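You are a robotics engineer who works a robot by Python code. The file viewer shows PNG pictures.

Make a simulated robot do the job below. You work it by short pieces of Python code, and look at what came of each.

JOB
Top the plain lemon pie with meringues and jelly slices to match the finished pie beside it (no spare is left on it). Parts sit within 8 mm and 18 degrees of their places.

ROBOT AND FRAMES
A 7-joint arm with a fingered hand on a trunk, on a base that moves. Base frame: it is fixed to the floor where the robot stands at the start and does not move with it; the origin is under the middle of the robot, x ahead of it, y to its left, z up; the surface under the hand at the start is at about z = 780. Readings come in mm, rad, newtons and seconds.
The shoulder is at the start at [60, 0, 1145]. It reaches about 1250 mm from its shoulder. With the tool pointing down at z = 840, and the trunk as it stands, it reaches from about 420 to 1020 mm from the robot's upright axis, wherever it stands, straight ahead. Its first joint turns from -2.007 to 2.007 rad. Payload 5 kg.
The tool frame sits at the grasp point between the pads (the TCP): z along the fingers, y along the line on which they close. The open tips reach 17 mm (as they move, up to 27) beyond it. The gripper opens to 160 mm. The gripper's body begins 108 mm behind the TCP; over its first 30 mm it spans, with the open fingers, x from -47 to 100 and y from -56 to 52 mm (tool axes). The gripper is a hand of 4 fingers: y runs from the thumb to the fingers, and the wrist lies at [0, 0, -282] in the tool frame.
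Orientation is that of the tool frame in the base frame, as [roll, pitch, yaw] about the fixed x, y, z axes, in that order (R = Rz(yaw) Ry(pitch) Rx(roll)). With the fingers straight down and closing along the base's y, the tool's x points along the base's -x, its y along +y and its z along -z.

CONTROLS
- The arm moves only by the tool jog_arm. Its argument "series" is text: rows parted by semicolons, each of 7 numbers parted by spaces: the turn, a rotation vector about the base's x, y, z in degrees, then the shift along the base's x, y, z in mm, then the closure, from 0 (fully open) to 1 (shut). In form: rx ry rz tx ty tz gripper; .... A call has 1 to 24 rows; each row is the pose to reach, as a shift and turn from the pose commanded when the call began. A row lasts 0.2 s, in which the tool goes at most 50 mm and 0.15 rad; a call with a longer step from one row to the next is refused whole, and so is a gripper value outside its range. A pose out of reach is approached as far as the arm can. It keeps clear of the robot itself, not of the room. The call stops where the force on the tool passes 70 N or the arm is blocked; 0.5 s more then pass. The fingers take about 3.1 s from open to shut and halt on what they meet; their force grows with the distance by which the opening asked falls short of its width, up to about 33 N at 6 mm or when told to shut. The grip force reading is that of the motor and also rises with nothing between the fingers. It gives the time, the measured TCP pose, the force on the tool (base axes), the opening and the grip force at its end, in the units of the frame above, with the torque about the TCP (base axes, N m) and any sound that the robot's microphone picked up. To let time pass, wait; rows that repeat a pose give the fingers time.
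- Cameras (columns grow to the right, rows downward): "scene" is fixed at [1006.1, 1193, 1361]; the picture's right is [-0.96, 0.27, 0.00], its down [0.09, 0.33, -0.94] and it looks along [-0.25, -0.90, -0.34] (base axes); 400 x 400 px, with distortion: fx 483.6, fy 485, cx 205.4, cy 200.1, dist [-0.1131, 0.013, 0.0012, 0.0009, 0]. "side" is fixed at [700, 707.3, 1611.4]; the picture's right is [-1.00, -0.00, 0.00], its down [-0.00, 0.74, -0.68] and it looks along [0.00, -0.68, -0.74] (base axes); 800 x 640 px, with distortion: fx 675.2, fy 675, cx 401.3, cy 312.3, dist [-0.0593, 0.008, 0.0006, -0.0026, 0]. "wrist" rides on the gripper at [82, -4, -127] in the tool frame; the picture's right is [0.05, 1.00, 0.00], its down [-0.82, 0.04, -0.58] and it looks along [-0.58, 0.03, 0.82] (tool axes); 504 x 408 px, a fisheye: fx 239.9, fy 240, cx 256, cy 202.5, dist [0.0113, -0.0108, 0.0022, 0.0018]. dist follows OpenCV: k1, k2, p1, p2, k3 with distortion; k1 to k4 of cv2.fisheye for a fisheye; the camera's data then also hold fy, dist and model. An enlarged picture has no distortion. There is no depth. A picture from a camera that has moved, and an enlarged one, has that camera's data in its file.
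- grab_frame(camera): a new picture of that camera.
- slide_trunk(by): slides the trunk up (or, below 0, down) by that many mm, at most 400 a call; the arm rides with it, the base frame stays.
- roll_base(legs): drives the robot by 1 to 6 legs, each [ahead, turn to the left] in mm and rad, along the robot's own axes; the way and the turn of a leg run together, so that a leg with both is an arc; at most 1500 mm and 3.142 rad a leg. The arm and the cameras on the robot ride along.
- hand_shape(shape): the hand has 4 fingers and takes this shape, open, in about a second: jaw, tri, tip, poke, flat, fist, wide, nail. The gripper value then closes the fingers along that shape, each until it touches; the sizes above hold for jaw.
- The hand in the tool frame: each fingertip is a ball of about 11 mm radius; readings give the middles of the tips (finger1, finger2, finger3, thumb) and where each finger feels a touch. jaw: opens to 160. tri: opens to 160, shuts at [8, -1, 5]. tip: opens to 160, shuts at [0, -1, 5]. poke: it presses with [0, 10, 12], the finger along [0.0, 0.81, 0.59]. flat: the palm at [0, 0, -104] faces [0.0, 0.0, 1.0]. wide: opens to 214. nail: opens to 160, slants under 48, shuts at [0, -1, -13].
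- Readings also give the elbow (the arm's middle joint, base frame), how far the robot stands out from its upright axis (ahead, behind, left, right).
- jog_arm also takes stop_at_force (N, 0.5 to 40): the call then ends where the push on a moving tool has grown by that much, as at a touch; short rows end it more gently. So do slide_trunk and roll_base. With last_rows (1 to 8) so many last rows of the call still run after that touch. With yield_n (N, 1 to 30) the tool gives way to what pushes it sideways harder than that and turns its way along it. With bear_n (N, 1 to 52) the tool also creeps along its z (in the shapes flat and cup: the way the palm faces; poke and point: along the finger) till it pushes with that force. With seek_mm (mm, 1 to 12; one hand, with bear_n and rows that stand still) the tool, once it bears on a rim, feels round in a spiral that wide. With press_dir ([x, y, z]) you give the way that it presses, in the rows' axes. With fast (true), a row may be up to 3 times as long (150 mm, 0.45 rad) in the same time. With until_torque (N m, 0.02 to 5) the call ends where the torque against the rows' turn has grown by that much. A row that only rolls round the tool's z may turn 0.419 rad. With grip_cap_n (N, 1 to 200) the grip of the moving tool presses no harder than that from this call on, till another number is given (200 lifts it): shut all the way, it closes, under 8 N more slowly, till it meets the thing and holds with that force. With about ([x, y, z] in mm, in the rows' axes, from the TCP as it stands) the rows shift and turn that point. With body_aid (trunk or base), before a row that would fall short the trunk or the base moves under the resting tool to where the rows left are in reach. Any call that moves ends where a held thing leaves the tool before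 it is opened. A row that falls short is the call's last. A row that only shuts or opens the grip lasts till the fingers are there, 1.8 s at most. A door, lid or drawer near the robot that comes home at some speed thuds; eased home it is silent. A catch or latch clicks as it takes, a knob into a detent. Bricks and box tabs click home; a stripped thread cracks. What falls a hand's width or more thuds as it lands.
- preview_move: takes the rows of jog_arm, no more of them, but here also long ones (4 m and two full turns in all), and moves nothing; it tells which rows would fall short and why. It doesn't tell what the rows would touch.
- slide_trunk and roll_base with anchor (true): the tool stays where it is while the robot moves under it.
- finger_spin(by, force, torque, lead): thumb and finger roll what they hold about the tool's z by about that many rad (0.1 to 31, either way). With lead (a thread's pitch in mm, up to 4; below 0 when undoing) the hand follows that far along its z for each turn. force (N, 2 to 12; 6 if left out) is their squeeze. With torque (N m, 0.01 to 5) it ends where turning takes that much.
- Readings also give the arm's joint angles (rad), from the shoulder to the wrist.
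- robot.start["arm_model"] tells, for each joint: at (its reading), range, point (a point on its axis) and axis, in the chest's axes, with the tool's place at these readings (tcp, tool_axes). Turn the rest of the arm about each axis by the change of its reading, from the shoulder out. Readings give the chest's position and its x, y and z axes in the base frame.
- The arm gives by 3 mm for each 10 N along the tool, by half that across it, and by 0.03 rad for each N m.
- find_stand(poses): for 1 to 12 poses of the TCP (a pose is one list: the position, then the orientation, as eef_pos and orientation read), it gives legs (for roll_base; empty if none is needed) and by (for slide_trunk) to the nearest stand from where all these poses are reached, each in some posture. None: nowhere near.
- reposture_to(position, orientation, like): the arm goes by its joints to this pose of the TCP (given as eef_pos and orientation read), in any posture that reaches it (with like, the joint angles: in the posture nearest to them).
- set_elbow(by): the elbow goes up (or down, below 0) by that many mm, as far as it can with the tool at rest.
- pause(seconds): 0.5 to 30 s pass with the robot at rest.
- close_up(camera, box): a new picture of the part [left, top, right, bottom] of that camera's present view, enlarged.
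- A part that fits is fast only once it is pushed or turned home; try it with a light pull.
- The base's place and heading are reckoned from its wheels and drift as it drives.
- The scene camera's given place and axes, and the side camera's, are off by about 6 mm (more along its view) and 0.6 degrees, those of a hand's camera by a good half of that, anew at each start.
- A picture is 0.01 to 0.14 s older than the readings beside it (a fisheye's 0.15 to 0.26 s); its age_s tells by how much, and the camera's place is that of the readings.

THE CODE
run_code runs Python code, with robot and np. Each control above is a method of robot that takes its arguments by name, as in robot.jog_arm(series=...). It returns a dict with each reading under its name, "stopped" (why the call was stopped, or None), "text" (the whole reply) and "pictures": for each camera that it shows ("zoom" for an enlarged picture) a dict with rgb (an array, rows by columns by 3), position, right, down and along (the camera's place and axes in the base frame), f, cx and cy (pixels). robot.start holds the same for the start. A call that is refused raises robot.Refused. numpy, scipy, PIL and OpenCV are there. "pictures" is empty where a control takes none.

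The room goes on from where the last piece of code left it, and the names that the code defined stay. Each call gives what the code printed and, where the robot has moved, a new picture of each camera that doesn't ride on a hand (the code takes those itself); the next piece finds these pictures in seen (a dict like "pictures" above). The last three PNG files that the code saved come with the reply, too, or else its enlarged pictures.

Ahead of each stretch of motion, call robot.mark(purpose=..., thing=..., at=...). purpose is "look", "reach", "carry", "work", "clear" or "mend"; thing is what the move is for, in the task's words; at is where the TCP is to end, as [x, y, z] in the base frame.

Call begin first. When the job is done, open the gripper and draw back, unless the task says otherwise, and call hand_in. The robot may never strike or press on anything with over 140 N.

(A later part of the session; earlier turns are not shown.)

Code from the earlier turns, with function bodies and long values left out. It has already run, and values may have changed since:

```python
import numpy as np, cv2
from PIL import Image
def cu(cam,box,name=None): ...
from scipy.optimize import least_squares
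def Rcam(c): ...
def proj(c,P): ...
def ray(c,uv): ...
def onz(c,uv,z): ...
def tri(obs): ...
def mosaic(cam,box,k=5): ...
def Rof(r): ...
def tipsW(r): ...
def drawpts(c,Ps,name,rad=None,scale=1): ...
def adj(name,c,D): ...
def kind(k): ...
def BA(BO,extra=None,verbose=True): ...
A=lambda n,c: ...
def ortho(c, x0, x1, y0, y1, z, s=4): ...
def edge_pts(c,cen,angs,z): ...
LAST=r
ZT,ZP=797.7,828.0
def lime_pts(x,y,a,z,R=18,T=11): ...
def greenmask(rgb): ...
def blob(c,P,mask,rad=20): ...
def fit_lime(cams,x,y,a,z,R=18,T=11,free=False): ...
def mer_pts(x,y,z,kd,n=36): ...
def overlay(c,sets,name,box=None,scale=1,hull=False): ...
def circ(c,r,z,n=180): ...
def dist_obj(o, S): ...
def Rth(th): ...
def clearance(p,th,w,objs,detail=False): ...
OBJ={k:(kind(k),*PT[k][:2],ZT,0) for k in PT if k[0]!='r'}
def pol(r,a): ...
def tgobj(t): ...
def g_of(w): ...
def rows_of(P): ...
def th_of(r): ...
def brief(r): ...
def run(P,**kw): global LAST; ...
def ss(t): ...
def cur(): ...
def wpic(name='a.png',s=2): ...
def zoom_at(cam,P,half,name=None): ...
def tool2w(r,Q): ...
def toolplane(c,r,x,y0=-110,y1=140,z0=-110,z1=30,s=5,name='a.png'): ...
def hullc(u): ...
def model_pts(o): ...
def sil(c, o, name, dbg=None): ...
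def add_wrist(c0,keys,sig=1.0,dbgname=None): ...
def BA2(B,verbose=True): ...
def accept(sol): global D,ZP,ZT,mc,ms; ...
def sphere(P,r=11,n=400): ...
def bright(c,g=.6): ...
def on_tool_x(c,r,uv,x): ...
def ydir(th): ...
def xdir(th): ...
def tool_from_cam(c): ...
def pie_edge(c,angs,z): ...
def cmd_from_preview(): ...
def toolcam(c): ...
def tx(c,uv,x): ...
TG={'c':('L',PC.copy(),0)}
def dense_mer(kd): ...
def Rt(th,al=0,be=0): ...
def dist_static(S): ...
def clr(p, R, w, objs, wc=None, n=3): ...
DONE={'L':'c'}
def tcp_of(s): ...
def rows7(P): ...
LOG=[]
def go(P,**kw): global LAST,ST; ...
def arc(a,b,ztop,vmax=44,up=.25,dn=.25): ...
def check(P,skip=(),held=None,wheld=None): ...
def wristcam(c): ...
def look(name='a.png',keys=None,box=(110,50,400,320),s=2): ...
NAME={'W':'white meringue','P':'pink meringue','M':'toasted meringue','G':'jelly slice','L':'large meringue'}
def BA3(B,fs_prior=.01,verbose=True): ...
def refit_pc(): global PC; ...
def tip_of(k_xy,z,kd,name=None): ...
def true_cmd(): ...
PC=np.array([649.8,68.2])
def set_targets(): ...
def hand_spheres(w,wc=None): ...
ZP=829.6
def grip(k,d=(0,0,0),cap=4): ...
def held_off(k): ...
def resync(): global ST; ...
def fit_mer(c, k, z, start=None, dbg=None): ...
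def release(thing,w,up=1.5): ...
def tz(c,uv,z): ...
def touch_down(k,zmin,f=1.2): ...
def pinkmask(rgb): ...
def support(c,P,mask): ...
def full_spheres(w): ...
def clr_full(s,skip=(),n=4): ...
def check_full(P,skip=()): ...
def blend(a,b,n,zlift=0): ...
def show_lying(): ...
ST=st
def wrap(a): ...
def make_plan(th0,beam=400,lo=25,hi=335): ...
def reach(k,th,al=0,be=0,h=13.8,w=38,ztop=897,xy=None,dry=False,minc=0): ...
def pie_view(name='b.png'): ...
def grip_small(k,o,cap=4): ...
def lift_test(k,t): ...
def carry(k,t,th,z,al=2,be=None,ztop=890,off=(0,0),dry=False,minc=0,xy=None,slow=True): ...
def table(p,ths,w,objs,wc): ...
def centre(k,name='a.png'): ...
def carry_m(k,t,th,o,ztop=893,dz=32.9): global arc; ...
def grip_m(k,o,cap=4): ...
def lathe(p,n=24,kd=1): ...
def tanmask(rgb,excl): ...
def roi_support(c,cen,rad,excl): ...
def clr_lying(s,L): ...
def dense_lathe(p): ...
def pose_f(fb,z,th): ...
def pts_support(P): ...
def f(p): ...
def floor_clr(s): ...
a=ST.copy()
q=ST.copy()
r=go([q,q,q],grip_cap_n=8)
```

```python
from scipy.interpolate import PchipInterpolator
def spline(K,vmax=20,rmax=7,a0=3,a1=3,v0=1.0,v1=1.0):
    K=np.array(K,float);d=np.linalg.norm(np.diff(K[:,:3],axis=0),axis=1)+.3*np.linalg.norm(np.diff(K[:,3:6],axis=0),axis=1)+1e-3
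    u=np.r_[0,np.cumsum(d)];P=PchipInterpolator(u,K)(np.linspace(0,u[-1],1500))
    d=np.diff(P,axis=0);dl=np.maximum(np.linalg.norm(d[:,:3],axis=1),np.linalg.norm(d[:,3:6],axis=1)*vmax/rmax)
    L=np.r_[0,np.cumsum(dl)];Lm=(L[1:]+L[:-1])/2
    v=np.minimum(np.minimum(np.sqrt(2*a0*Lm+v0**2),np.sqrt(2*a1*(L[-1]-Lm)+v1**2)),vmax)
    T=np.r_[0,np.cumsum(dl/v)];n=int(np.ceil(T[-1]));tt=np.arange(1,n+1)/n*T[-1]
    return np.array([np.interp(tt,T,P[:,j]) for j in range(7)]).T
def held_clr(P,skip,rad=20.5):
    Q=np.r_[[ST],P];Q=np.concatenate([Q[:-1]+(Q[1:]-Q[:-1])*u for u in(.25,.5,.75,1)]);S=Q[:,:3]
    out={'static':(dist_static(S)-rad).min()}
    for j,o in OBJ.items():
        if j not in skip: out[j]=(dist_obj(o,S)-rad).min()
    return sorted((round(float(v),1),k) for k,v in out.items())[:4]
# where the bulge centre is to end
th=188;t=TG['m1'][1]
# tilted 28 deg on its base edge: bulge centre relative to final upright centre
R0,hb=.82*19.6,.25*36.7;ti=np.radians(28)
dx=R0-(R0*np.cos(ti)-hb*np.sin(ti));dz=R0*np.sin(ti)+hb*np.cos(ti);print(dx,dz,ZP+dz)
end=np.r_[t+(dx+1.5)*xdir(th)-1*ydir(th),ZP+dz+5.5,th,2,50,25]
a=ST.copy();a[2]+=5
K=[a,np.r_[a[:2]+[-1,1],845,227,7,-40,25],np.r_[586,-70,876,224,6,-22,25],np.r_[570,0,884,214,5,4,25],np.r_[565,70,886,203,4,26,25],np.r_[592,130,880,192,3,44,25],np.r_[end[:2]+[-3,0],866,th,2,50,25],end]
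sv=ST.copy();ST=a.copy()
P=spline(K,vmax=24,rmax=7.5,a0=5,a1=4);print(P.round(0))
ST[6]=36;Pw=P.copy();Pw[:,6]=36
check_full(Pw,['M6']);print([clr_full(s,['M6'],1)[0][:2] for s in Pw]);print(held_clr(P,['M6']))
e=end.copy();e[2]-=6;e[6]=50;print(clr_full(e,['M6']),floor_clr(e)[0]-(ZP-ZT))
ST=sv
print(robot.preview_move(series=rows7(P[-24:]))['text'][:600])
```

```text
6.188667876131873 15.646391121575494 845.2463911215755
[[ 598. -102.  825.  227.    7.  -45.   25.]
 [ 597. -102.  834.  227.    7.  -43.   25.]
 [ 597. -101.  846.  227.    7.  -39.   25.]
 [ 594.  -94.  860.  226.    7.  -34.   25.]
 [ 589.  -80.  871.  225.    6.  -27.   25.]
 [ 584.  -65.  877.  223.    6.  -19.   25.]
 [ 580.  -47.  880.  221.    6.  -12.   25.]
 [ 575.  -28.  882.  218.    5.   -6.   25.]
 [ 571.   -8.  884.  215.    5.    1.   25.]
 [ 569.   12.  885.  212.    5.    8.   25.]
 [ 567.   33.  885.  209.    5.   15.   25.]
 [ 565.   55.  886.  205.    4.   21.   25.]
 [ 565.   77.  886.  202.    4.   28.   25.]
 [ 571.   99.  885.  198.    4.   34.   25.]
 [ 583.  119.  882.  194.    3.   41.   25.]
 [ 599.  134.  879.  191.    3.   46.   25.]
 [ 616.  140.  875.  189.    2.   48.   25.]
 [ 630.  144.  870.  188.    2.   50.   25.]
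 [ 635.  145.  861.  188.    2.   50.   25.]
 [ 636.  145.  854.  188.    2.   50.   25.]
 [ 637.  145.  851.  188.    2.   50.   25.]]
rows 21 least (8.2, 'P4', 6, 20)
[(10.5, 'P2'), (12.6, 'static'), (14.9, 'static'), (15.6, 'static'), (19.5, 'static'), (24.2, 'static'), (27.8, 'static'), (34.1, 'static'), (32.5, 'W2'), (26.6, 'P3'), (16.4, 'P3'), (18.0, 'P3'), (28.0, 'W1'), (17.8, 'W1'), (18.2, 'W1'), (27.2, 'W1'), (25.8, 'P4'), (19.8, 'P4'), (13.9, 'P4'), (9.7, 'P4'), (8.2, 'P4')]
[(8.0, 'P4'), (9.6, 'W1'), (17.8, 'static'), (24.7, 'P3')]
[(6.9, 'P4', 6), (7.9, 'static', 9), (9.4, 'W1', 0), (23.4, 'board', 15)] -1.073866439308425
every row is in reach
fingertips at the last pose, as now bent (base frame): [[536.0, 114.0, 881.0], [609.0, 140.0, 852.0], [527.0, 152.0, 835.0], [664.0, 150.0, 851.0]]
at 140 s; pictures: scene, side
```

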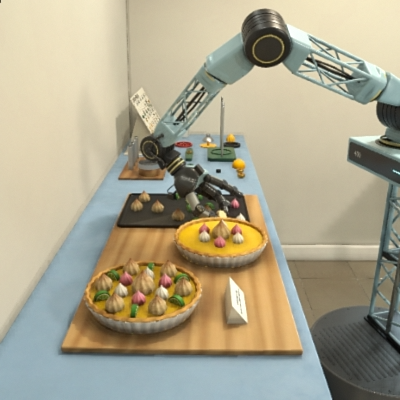

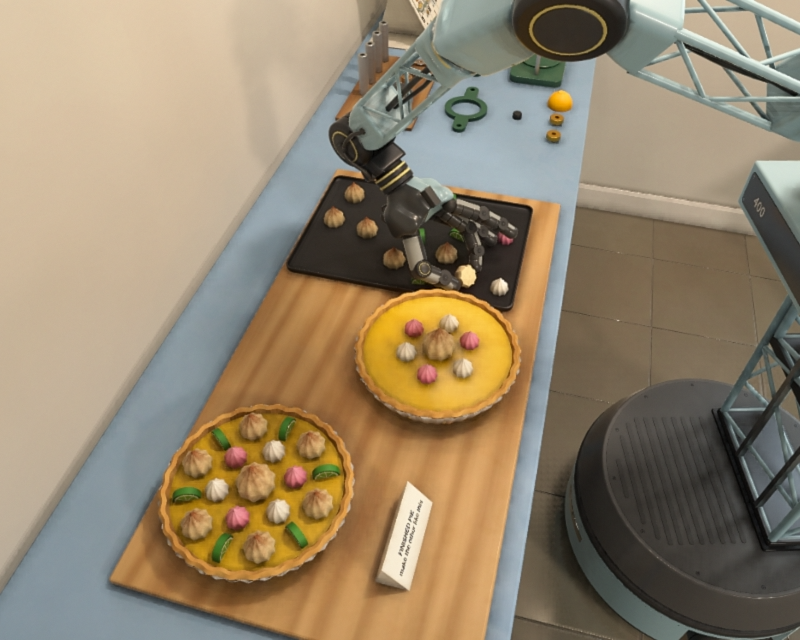

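```python
robot.mark(purpose='carry',thing=NAME['M'],at=list(tcp_of(end)[0].round(1)))
a=ST.copy()
r=go([a+[0,0,d,0,0,0,0] for d in(.5,1.2,2.5,5)])
t=r.get('touch')
if not r['stopped'] and t and t[1] is not None and t[3] is not None and r['width']>33.5:
    cw=cu('wrist',(150,70,360,280));Image.fromarray(cw['rgb']).save('a.png')
    r=go(P)
    cw=cu('wrist',(150,70,360,280));Image.fromarray(cw['rgb']).save('b.png')
    cs=zoom_at('side',ST[:3],53);Image.fromarray(cs['rgb']).save('c.png')
```

```text
t 141.3 err [0.6 0.4 0.9] rot [ 0.2 -0.5 -0.5] w 35.2 gf 8.0 F [-0.1, 0.3, 0.1] tips [[30.1, 99.0, 3.5], [-0.1, 26.7, 6.2], [-29.8, 94.5, 5.2], [-0.4, -28.3, 3.6]] touch [None, [-0.1, 18.3, 7.7], None, [-0.1, -18.8, 5.5]] 
t 146.0 err [1.  0.9 1.7] rot [ 0.  -0.2  0.3] w 35.1 gf 8.3 F [0.0, -0.4, -0.7] tips [[30.1, 99.0, 3.5], [-0.1, 26.7, 6.2], [-29.8, 94.5, 5.2], [-0.4, -28.3, 3.6]] touch [None, [-0.1, 18.2, 7.0], None, [0.7, -18.7, 5.6]]
at 146 s; pictures: scene, side, a.png, b.png, c.png
```

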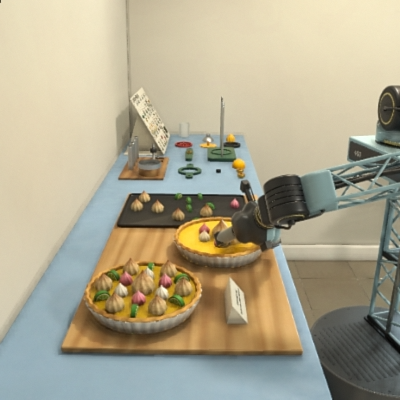

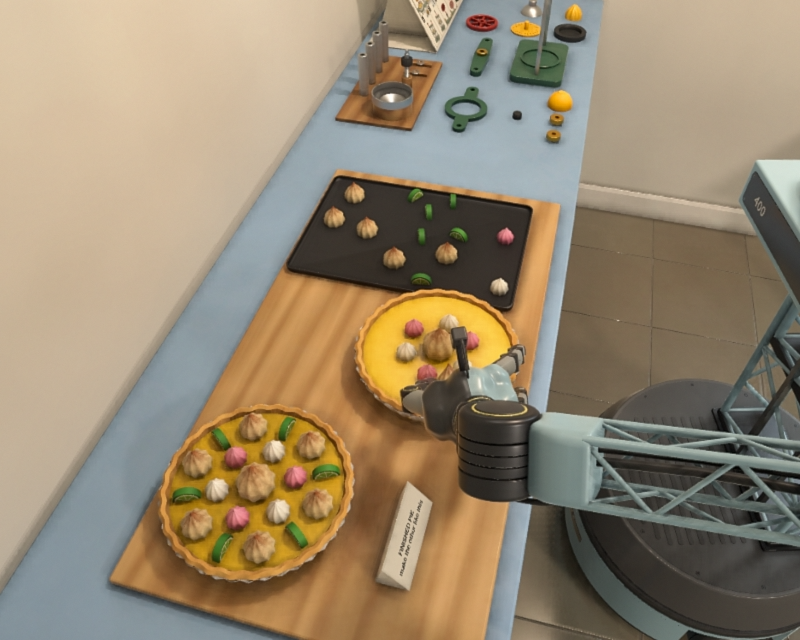

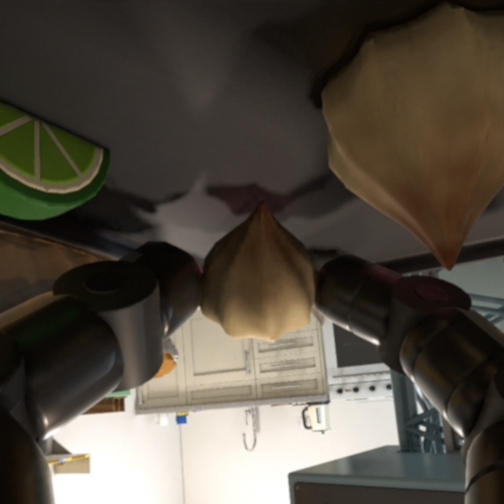

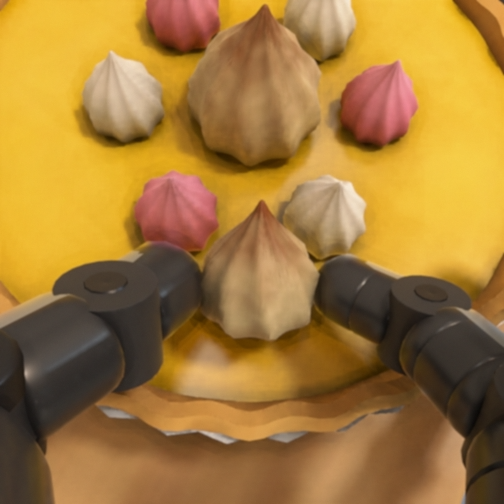

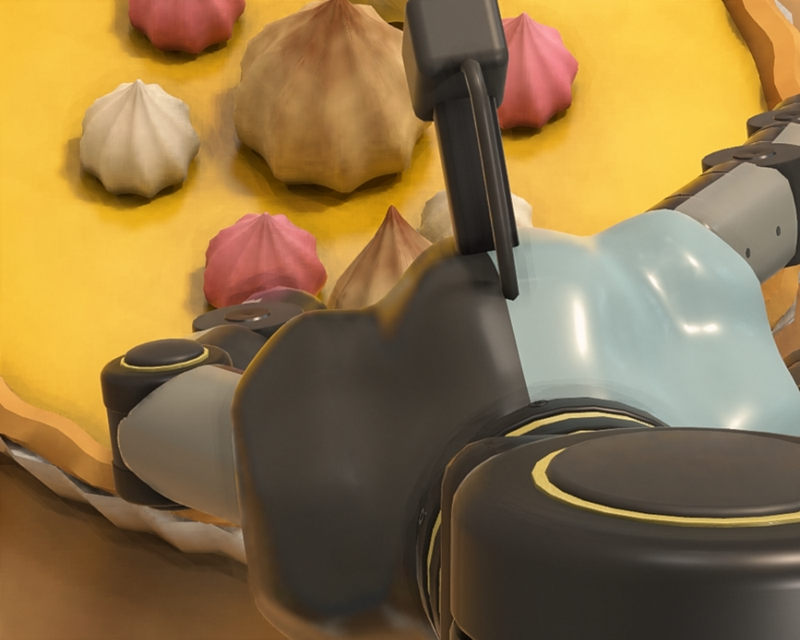

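```python
p,R=tcp_of(ST);T=p+np.array(LAST['fingertips'])@R.T
for dz in (0,-3,-7):
    print(dz,T.round(1)[2],np.hypot(*(T[2,:2]-PC)).round(1),(dist_static(T+[0,0,dz])-11).round(1))
cc=zoom_at('scene',T[2],33);overlay(bright(A('scene',cc),.7),[sphere(T[2],11)],'b.png',None,2.5,True)
cw=wristcam(cu('wrist',(130,50,504,340)))
LY2=np.r_[ST[:3],188+90,28]
overlay(bright(A('wrist',cw),.7),[lathe(LY2),sphere(T[2],11),model_pts(tgobj('m1'))]+[model_pts(OBJ[k]) for k in DONE],'c.png',None,2,True)
```

```text
0 [538.4 150.1 831.3] 138.3 [28.3 22.6  2.3 22.4]
-3 [538.4 150.1 831.3] 138.3 [25.3 21.7  2.3 21.4]
-7 [538.4 150.1 831.3] 138.3 [21.3 20.4  2.3 20.1]
at 146 s; pictures: b.png, c.png
```

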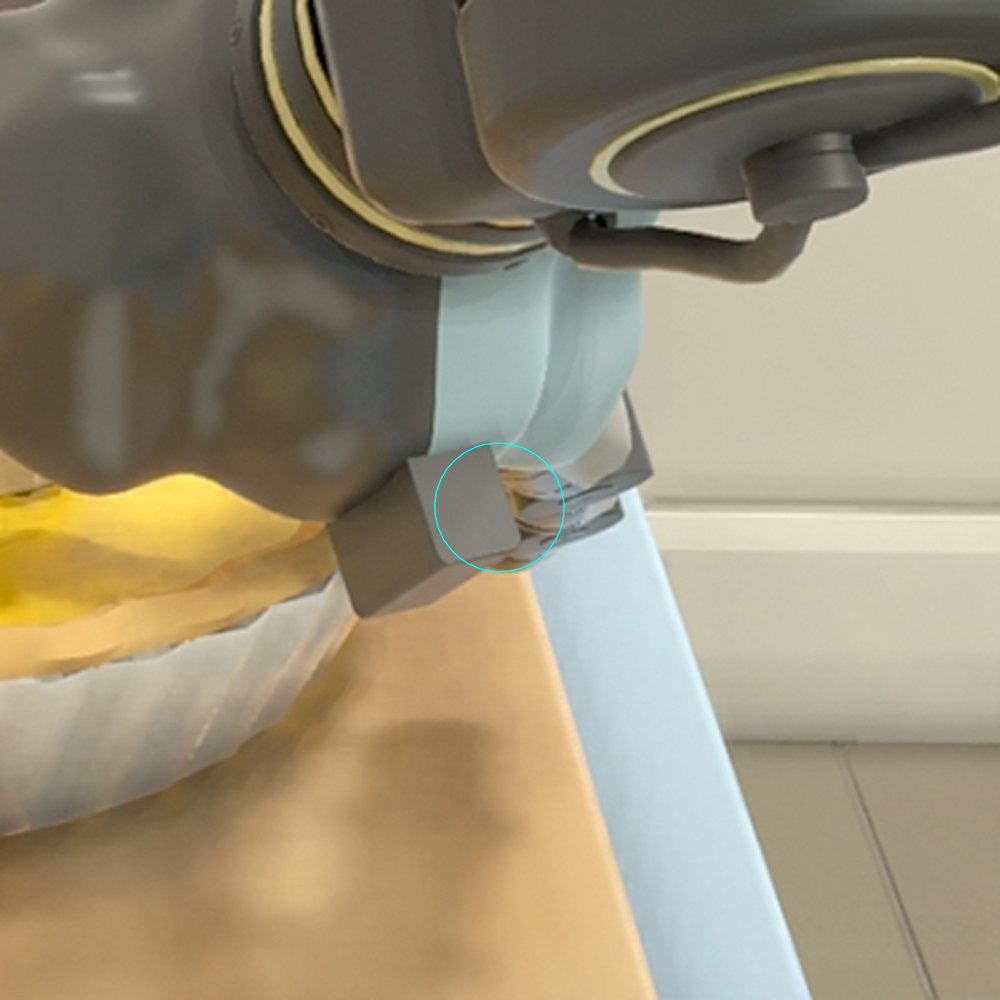

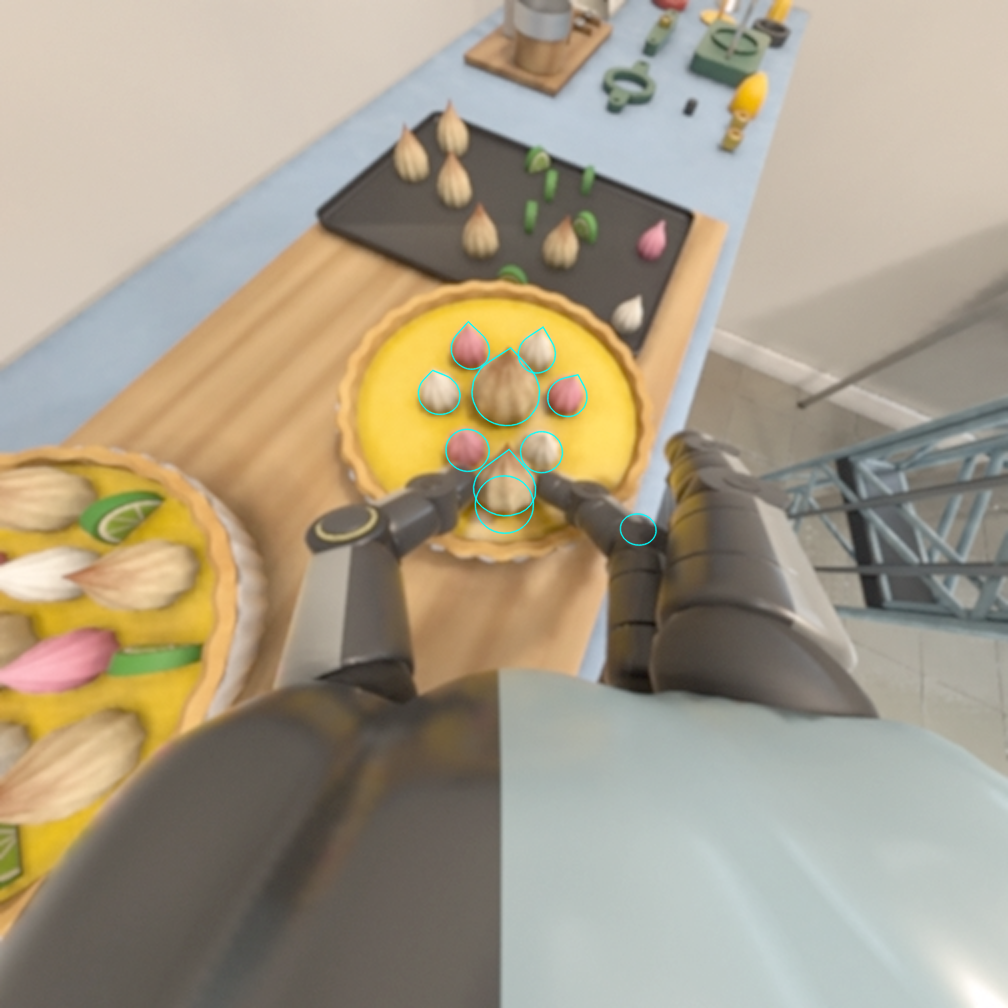

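```python
a=ST.copy();b=a.copy();b[3]=186;b[:2]+=[-.7,-.3];b[2]=843
Pd=[np.r_[b[:2],z,b[3:]] for z in np.linspace(a[2],843,6)[1:]]
r=go(Pd,stop_at_force=1.4)
if r['stopped']: ST[:2]=b[:2];ST[:3]+=true_cmd()
print(ST.round(1))
cw=wristcam(cu('wrist',(150,70,360,280)));LY2=np.r_[ST[:3],186+90,28]
overlay(bright(A('wrist',cw),.7),[lathe(LY2),model_pts(tgobj('m1'))]+[model_pts(OBJ[k]) for k in DONE],'c.png',None,2,True)
```

```text
STOPPED at [636.63050084 145.0780154  846.71416174]
t 147.4 err [-0. -0.  0.] rot [ 0.1 -0.2  0.4] w 35.1 gf 8.1 F [0.9, 0.6, 0.9] tips [[30.1, 99.0, 3.5], [-0.1, 26.7, 6.2], [-29.8, 94.5, 5.2], [-0.4, -28.3, 3.6]] touch [None, [-0.2, 17.9, 7.8], None, [1.6, -19.5, 5.3]] stopped in row 5: the force on the tool changed by as much as was asked; the commanded pose now lies on the row's line, as far along as the tool got
   > stopped in row 5: the force on the tool changed by as much as was asked; the commanded pose now lies on the row's line, as far along as the tool got
[636.  144.4 847.7 186.    2.   50.   25. ]
at 147 s; pictures: scene, side, c.png
```

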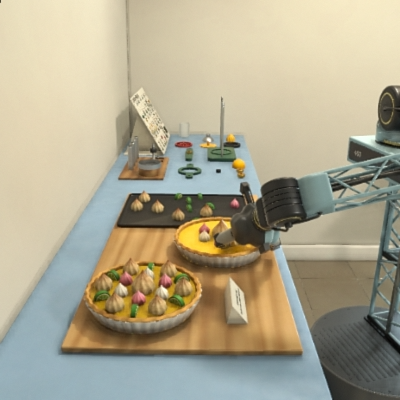

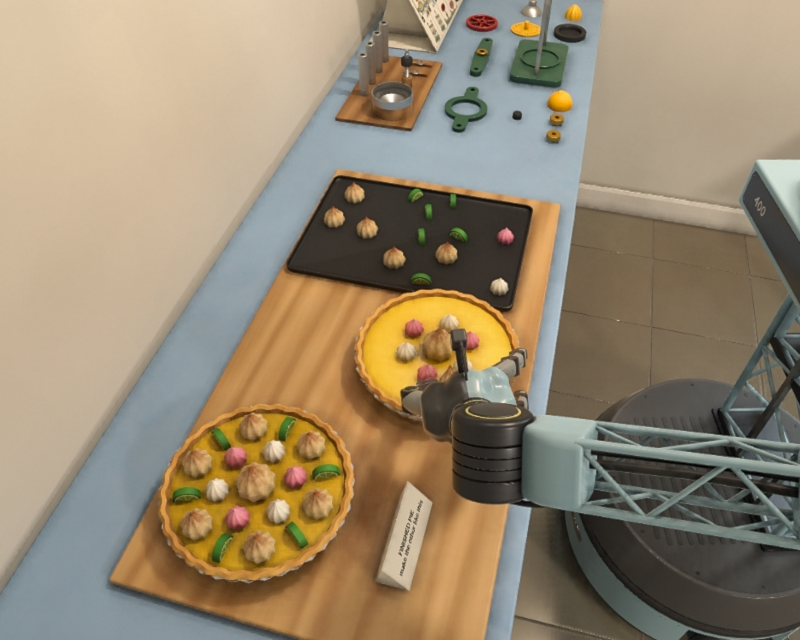

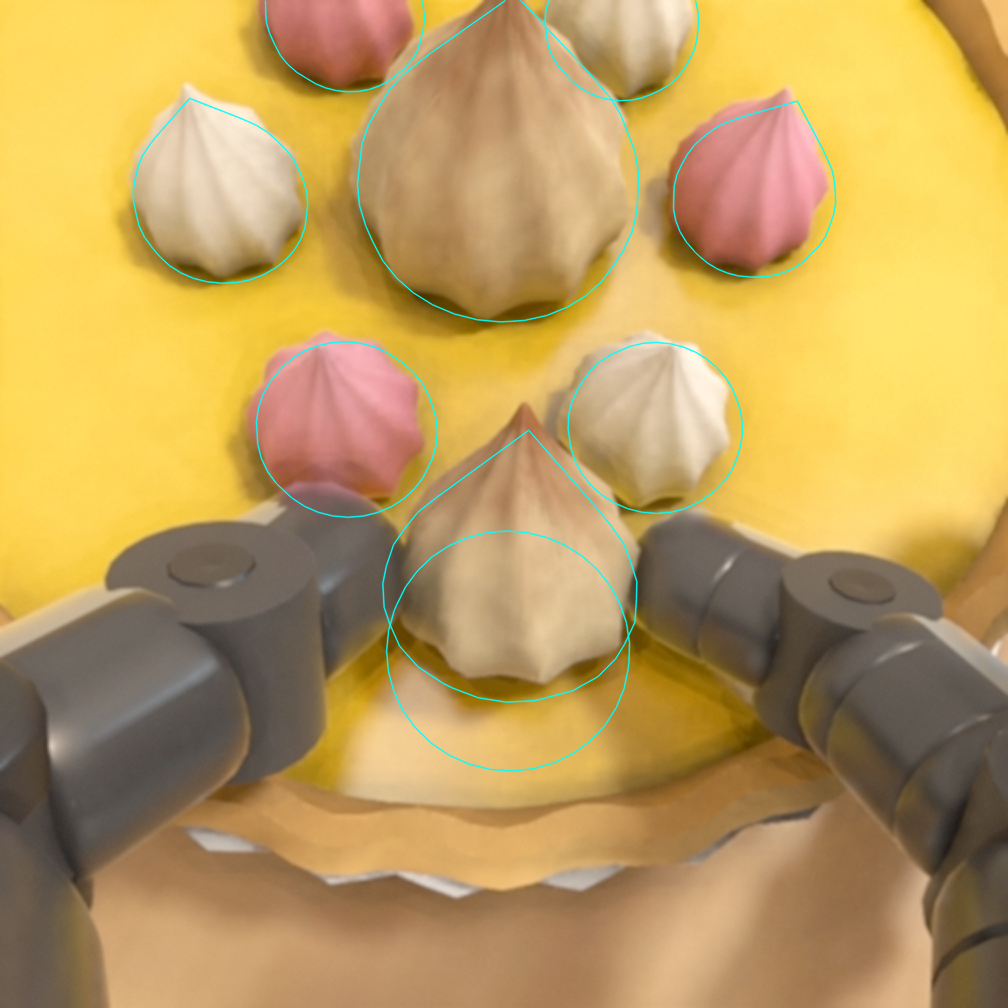

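```python
release(NAME['M'],47,up=0)
cw=wristcam(cu('wrist',(150,70,360,280)))
overlay(bright(A('wrist',cw),.7),[model_pts(tgobj('m1'))]+[model_pts(OBJ[k]) for k in DONE],'c.png',None,2,True)
```

```text
t 148.9 err [ 0.7  0.5 -1.2] rot [ 0.1 -0.2  0.4] w 46.9 gf 0.1 F [-0.09, 0.02, 0.53] tips [[30.3, 120.6, -12.4], [-0.1, 32.5, 5.5], [-30.2, 123.1, -13.2], [-0.1, -35.5, 3.7]] touch None
at 149 s; pictures: scene, side, c.png
```

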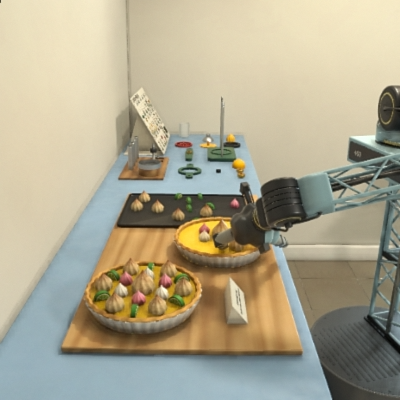

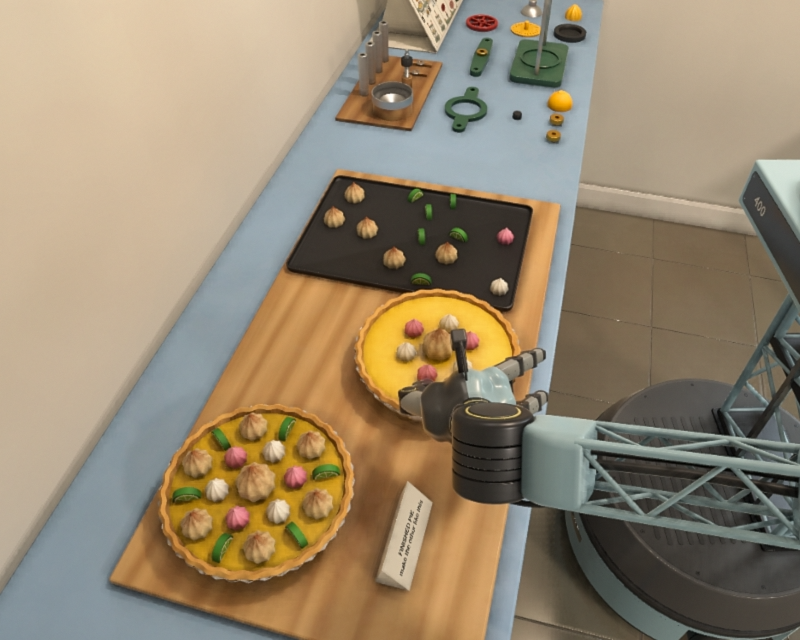

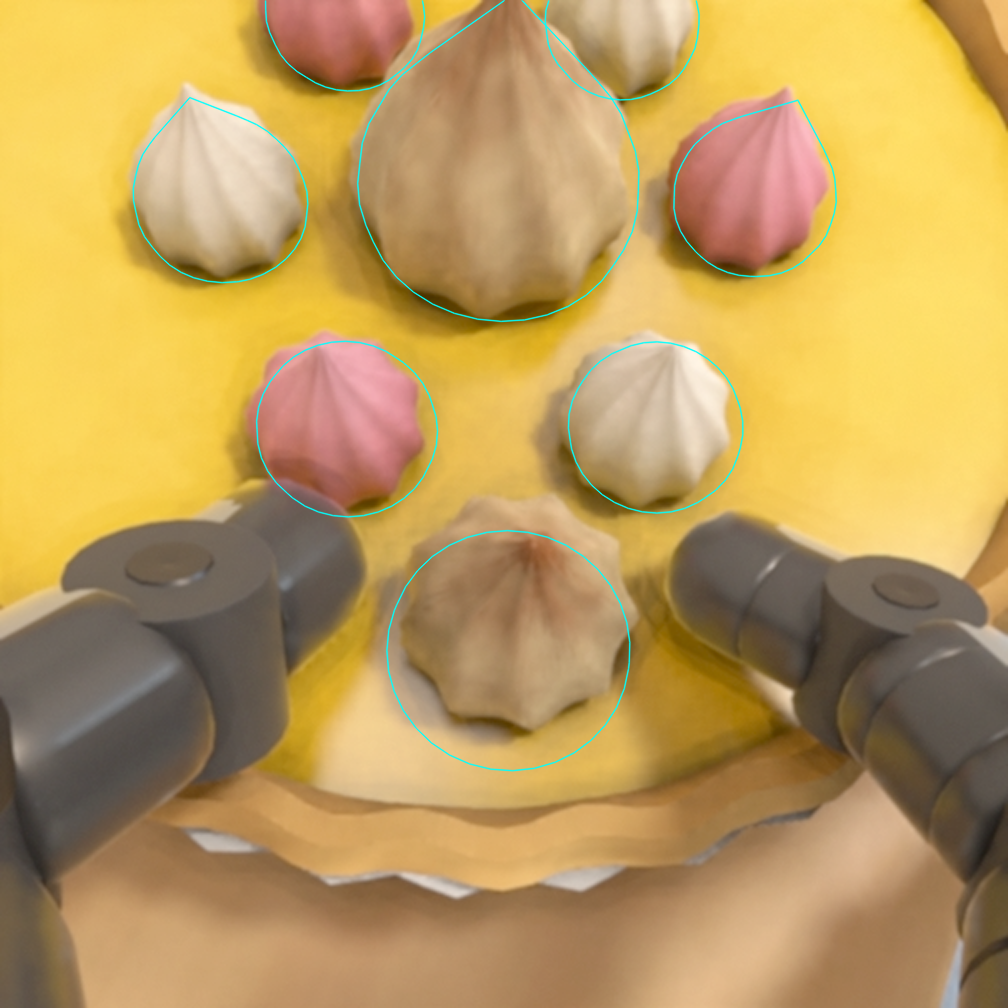

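```python
import time;time.sleep(1.0)
cw=wristcam(cu('wrist',(150,70,360,280)))
overlay(bright(A('wrist',cw),.7),[model_pts(tgobj('m1'))]+[model_pts(OBJ[k]) for k in DONE],'c.png',None,2,True)
c=A('wrist',cw);print(proj(c,np.array([[*TG['m1'][1],ZP+36.7],[*TG['m1'][1],ZP+7]]))*2)
cs=zoom_at('side',ST[:3],53);overlay(A('side',cs),[model_pts(tgobj('m1'))]+[model_pts(OBJ[k]) for k in DONE],'b.png',None,1.2,True)
```

```text
[[523.43306568 591.70510389]
 [508.01824405 648.95196193]]
at 149 s; pictures: c.png, b.png
```

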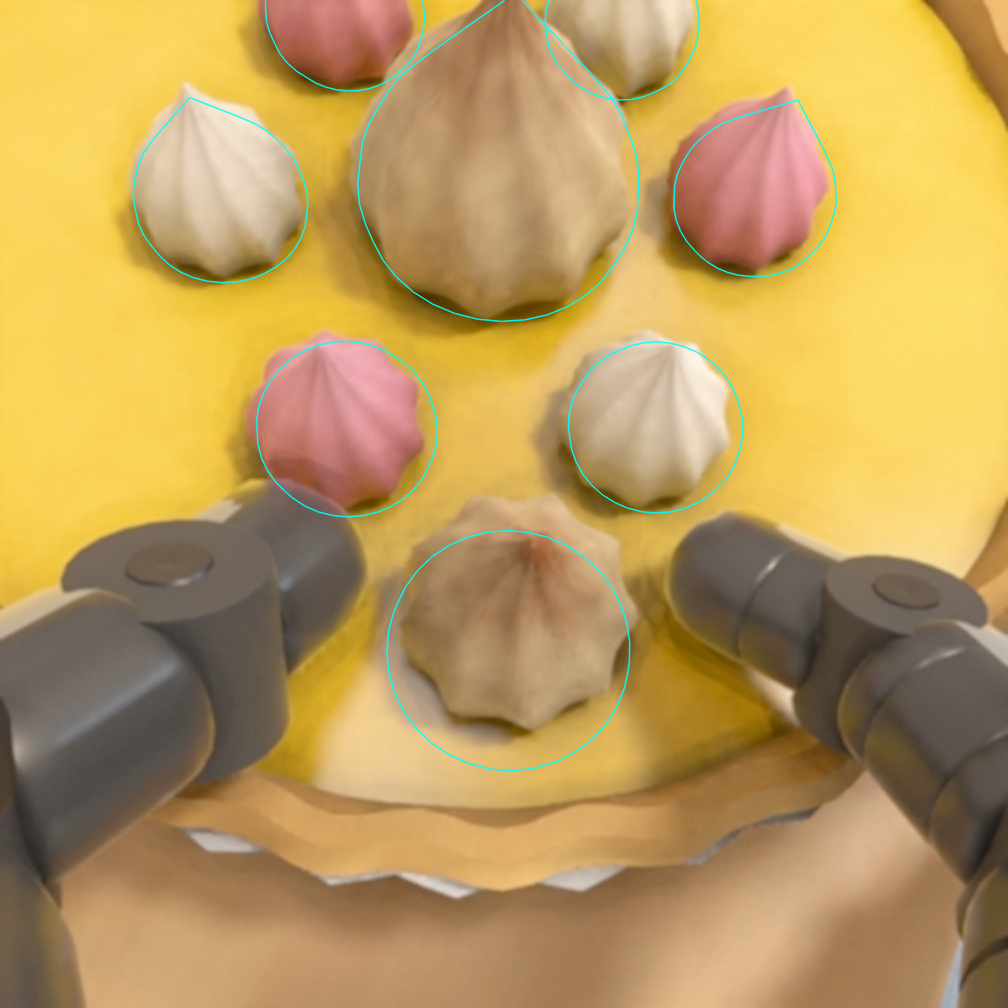

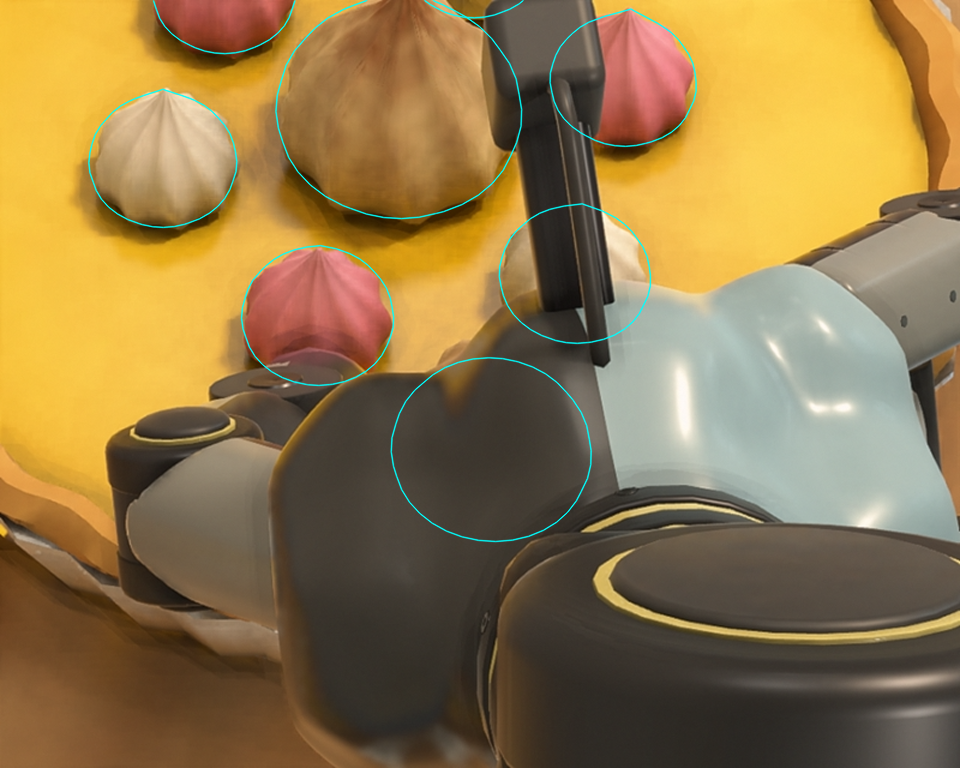

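```python
def unproj(c,uv,z,x0):
    return least_squares(lambda p:proj(c,np.array([[p[0],p[1],z]]))[0]-np.array(uv),x0).x
m=unproj(c,np.array([519+8,612+8])/2,ZP+7.3,ST[:2]);tipm=unproj(c,np.array([537+5,548+12])/2,ZP+36.7,ST[:2])
true=PC+86.3*ydir(100.3)
print(m,tipm,true,true-m,'pinch',ST[:2],(m-ST[:2])@xdir(186),(m-ST[:2])@ydir(186))
```

```text
[632.22937469 146.77469022] [632.74975517 147.21742824] [634.36936884 153.10927877] [2.13999414 6.33458856] pinch [636.01311666 144.42626791] -2.731066131547669 3.5175372574769876
at 149 s; pictures: none, as the robot has not moved
```

```python
a=ST.copy();a[:2]+=-1.2*xdir(186)+.8*ydir(186);a[2]-=1.2
b=a.copy();b[:2]+=[2.0,5.8];b[2]+=.6
e=b.copy();e[6]=46;print(clr_full(e,['M6']))
robot.mark(purpose='mend',thing=NAME['M'],at=list(tcp_of(b)[0].round(1)))
q=a.copy();q[6]=22
r=go([q,q,q],grip_cap_n=4)
cw=wristcam(cu('wrist',(150,70,360,280)))
overlay(bright(A('wrist',cw),.7),[model_pts(tgobj('m1'))]+[model_pts(OBJ[k]) for k in DONE],'c.png',None,2,True)
```

```text
[(7.4, 'static', 8), (12.5, 'P4', 6), (16.7, 'W1', 0), (25.8, 'board', 15)]
t 150.0 err [ 0.7 -0.7 -1.8] rot [ 0.1 -0.2  0.4] w 33.2 gf 3.8 F [0.16, -0.32, 0.64] tips [[29.9, 113.9, -5.9], [0.2, 25.6, 5.3], [-29.6, 115.7, -8.3], [0.2, -28.7, 4.4]] touch [None, [-3.2, 17.5, 5.6], None, [-3.2, -18.2, 5.0]]
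at 150 s; pictures: scene, side, c.png
```

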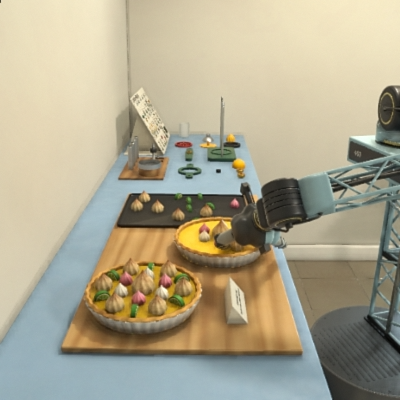

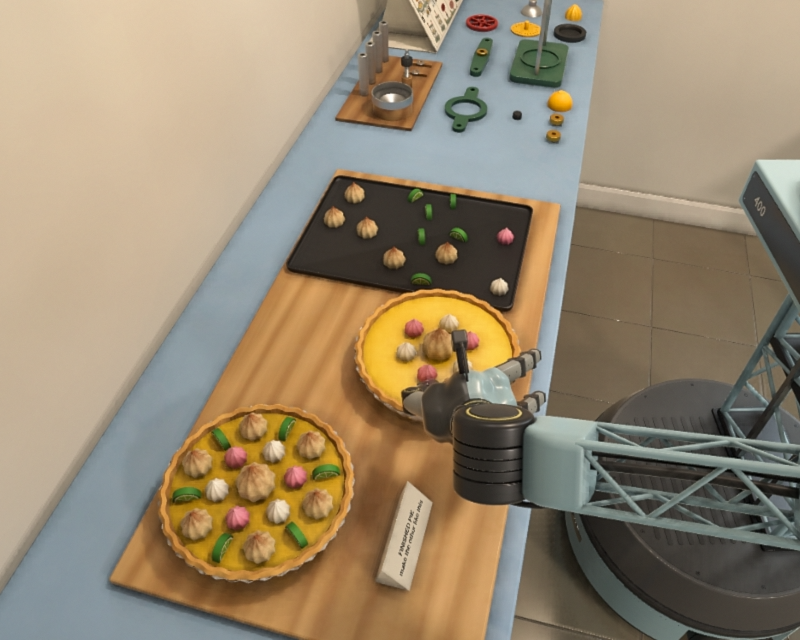

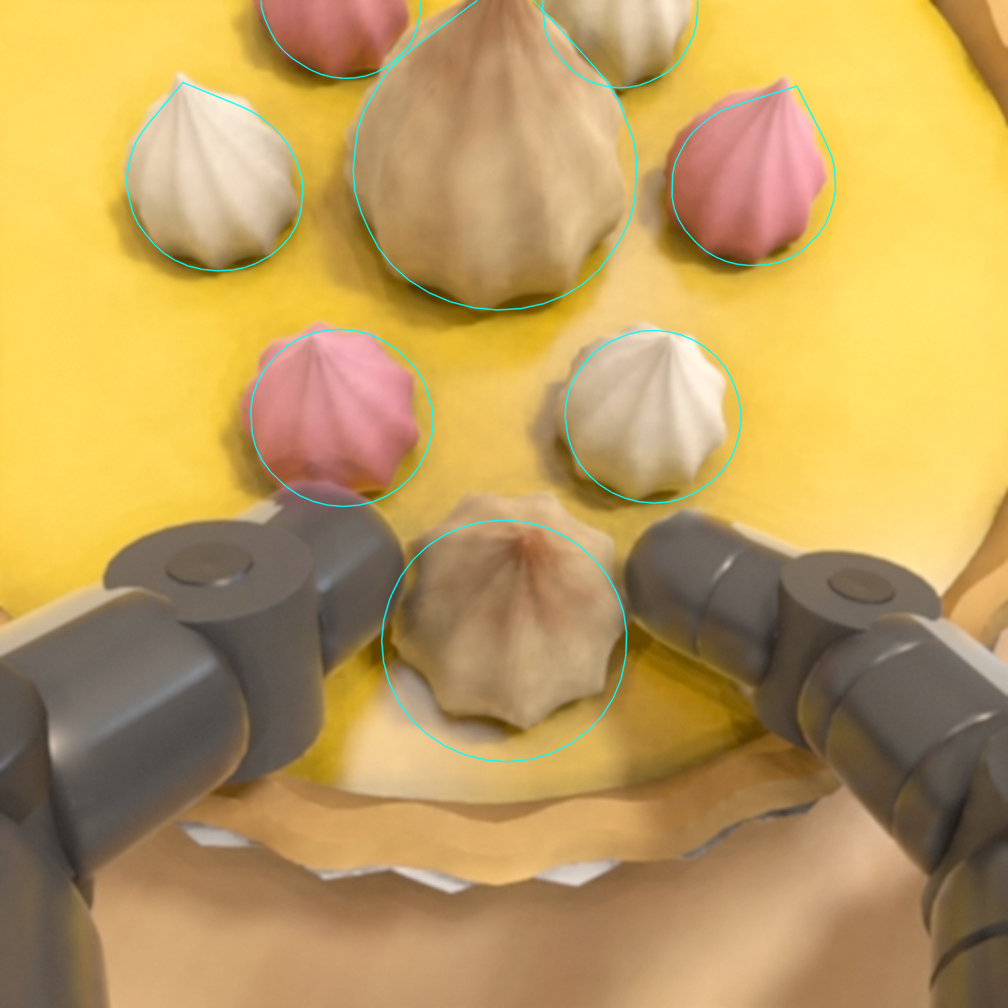

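```python
a=ST.copy();b=a.copy();b[:2]+=[1.4,4.8];b[2]+=.4
r=go([a+(b-a)*u for u in(.2,.5,.8,1)])
release(NAME['M'],45,up=0)
cw=wristcam(cu('wrist',(150,70,360,280)))
overlay(bright(A('wrist',cw),.7),[model_pts(tgobj('m1'))]+[model_pts(OBJ[k]) for k in DONE],'c.png',None,2,True)
```

```text
t 151.2 err [-0.4  0.9  0.8] rot [ 0.1 -0.2  0.4] w 32.9 gf 3.5 F [-0.2, 0.5, -0.4] tips [[30.0, 106.0, -1.7], [0.2, 25.6, 5.3], [-30.0, 107.0, -0.8], [0.2, -28.7, 4.4]] touch [None, [-2.7, 18.3, 7.1], None, [-3.5, -19.4, 5.1]] 
t 152.7 err [-0.5  0.7  0.9] rot [ 0.1 -0.2  0.4] w 43.9 gf 0.0 F [0.04, -0.03, -0.1] tips [[29.8, 124.1, -13.2], [0.2, 33.2, 6.3], [-29.5, 124.2, -13.5], [0.5, -35.4, 4.3]] touch None
at 153 s; pictures: scene, side, c.png
```

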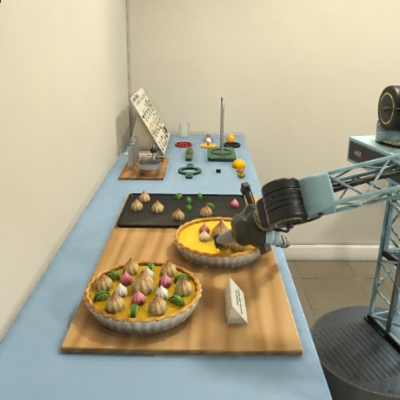

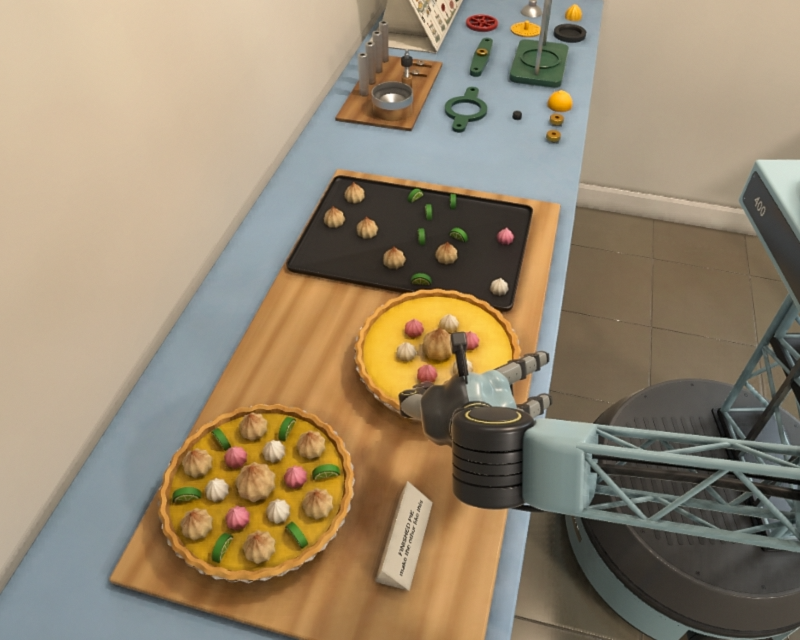

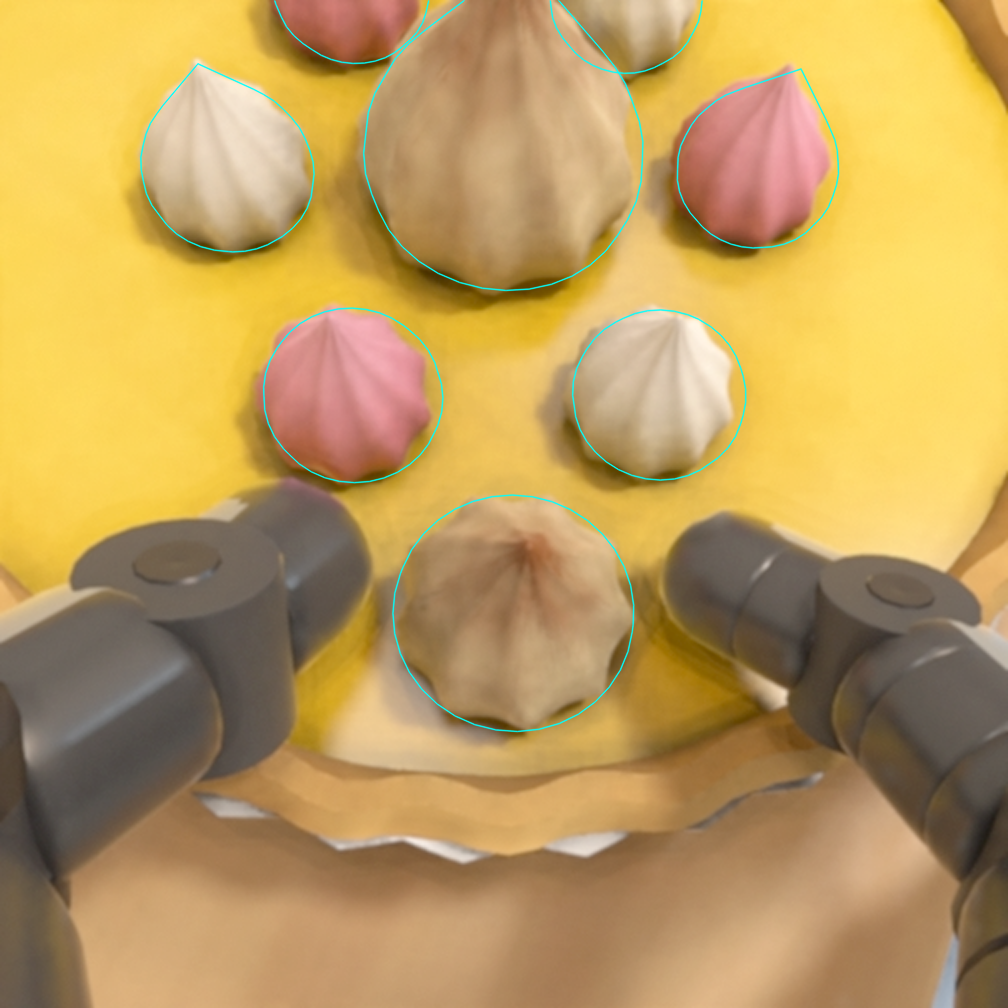

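```python
OBJ['M6']=(1,633.6,152.0,ZP,0);DONE['M6']='m1';LASTPUT='M6'
plan=make_plan(ST[3],800)
```

```text
153.61167827508694
('M3', 'm4', 200.0, 200.0, 9.4, 8.4)
('M4', 'm2', 220.0, 240.0, 8.3, 8.1)
('M2', 'm5', 240.0, 245.0, 9.7, 7.5)
('M5', 'm3', 280.0, 300.0, 11.2, 8.1)
('M1', 'm0', 300.0, 305.0, 13.3, 7.5)
('G1', 'g3', 315.2, 280.3, 1.0, 20.0)
('G5', 'g2', 231.7, 220.3, 7.6, 20.0)
('G2', 'g1', 180.9, 160.3, 7.6, 20.0)
('G3', 'g4', 176.5, 160.3, 4.7, 20.0)
('G4', 'g5', 182.3, 220.3, 19.1, 20.0)
('G6', 'g0', 255.6, 280.3, -0.1, 20.0)
at 153 s; pictures: none, as the robot has not moved
```

```python
def reach2(k,K,th,al=0,be=0,h=13.8,w=48,xy=None,dry=False,minc=1.5,vmax=42):
    xy=np.array(OBJ[k][1:3]) if xy is None else np.array(xy)
    b=np.r_[xy,ZT+h,th,al,be,w];a=ST.copy()
    P=spline([a]+[np.array(q,float) for q in K]+[b+[0,0,42,0,0,0,0],b+[0,0,20,0,0,0,0],b],vmax=vmax,rmax=8,a0=8,a1=5.5,v0=2,v1=.7)
    c=check(P,[k]);w2=min(clr_full(s,[k],1)[0] for s in P[2:-2]);print('whole hand',w2)
    t=robot.preview_move(series=rows7(P))['text'].split('\n')[0] if len(P)<=24 else 'too long'
    if dry or c<minc or w2[0]<minc or 'every row' not in t: print('not run',t,P.round(0));return
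    robot.mark(purpose='reach',thing=NAME[k[0]],at=list(tcp_of(b)[0].round(1)));r=go(P);print('joints',r['joint angles'],'elbow',r['elbow']);return r
K=[[*ST[:2],868,186,2,48,45],[640,135,893,187,2,40,46],[680,30,900,192,1,18,48],[745,-170,885,198,0,3,48]]
reach2('M3',K,200,dry=True)
```

```text
rows 19 least clearance (3.0, 'M6', 0, 0)
whole hand (14.0, 'G2', 12)
not run every row is in reach [[ 636.  150.  853.  186.    2.   50.   45.]
 [ 636.  150.  866.  186.    2.   48.   45.]
 [ 638.  145.  883.  186.    2.   44.   45.]
 [ 641.  132.  894.  187.    2.   39.   46.]
 [ 649.  108.  897.  188.    2.   32.   47.]
 [ 663.   73.  899.  190.    1.   25.   48.]
 [ 678.   35.  900.  192.    1.   19.   48.]
 [ 692.   -4.  900.  193.    1.   14.   48.]
 [ 705.  -43.  898.  194.    1.   11.   48.]
 [ 717.  -82.  895.  196.    0.    8.   48.]
 [ 730. -121.  891.  197.    0.    6.   48.]
 [ 742. -159.  887.  198.    0.    4.   48.]
 [ 752. -192.  881.  199.    0.    2.   48.]
 [ 760. -219.  872.  199.    0.    1.   48.]
 [ 766. -238.  858.  200.    0.    0.   48.]
 [ 766. -239.  838.  200.    0.    0.   48.]
 [ 766. -239.  824.  200.    0.    0.   48.]
 [ 766. -239.  816.  200.    0.    0.   48.]
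 [ 766. -239.  812.  200.    0.    0.   48.]]
at 153 s; pictures: scene, side
```

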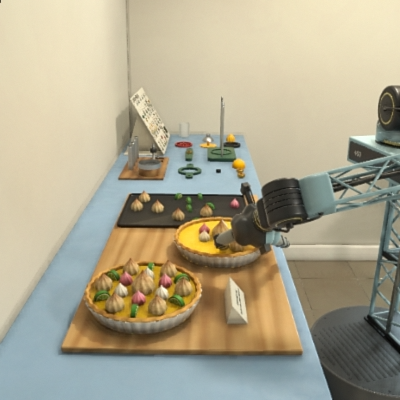

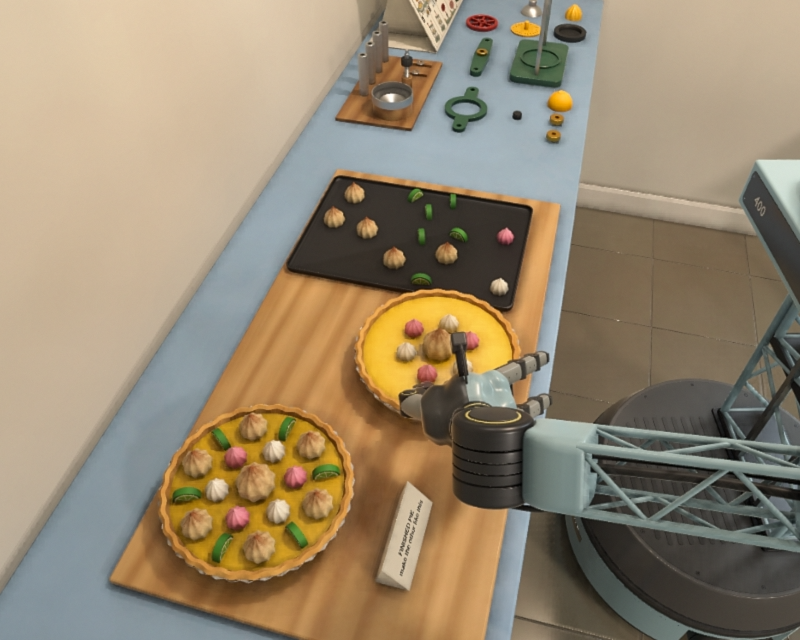

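```python
r=reach2('M3',K,200)
o=centre('M3')
```

```text
rows 19 least clearance (3.0, 'M6', 0, 0)
whole hand (14.0, 'G2', 12)
t 156.9 err [ 0.8 -2.   0.9] rot [ 0.1 -0.2  0.4] w 47.0 gf 0.0 F [-0.2, -0.5, -0.1] tips [[29.5, 123.1, -12.8], [0.2, 34.0, 6.6], [-30.1, 125.3, -14.2], [0.3, -36.2, 4.3]] touch None 
joints [-0.23, 1.131, -0.902, 1.553, -2.117, -0.984, -1.356] elbow [518.8, 73.3, 1336.0]
M3 seen at [ 766.8 -238.7] off the pinch [-1.5 -1. ] pixel [506.6 521.1] -0.01 0.023
at 157 s; pictures: scene, side, a.png
```

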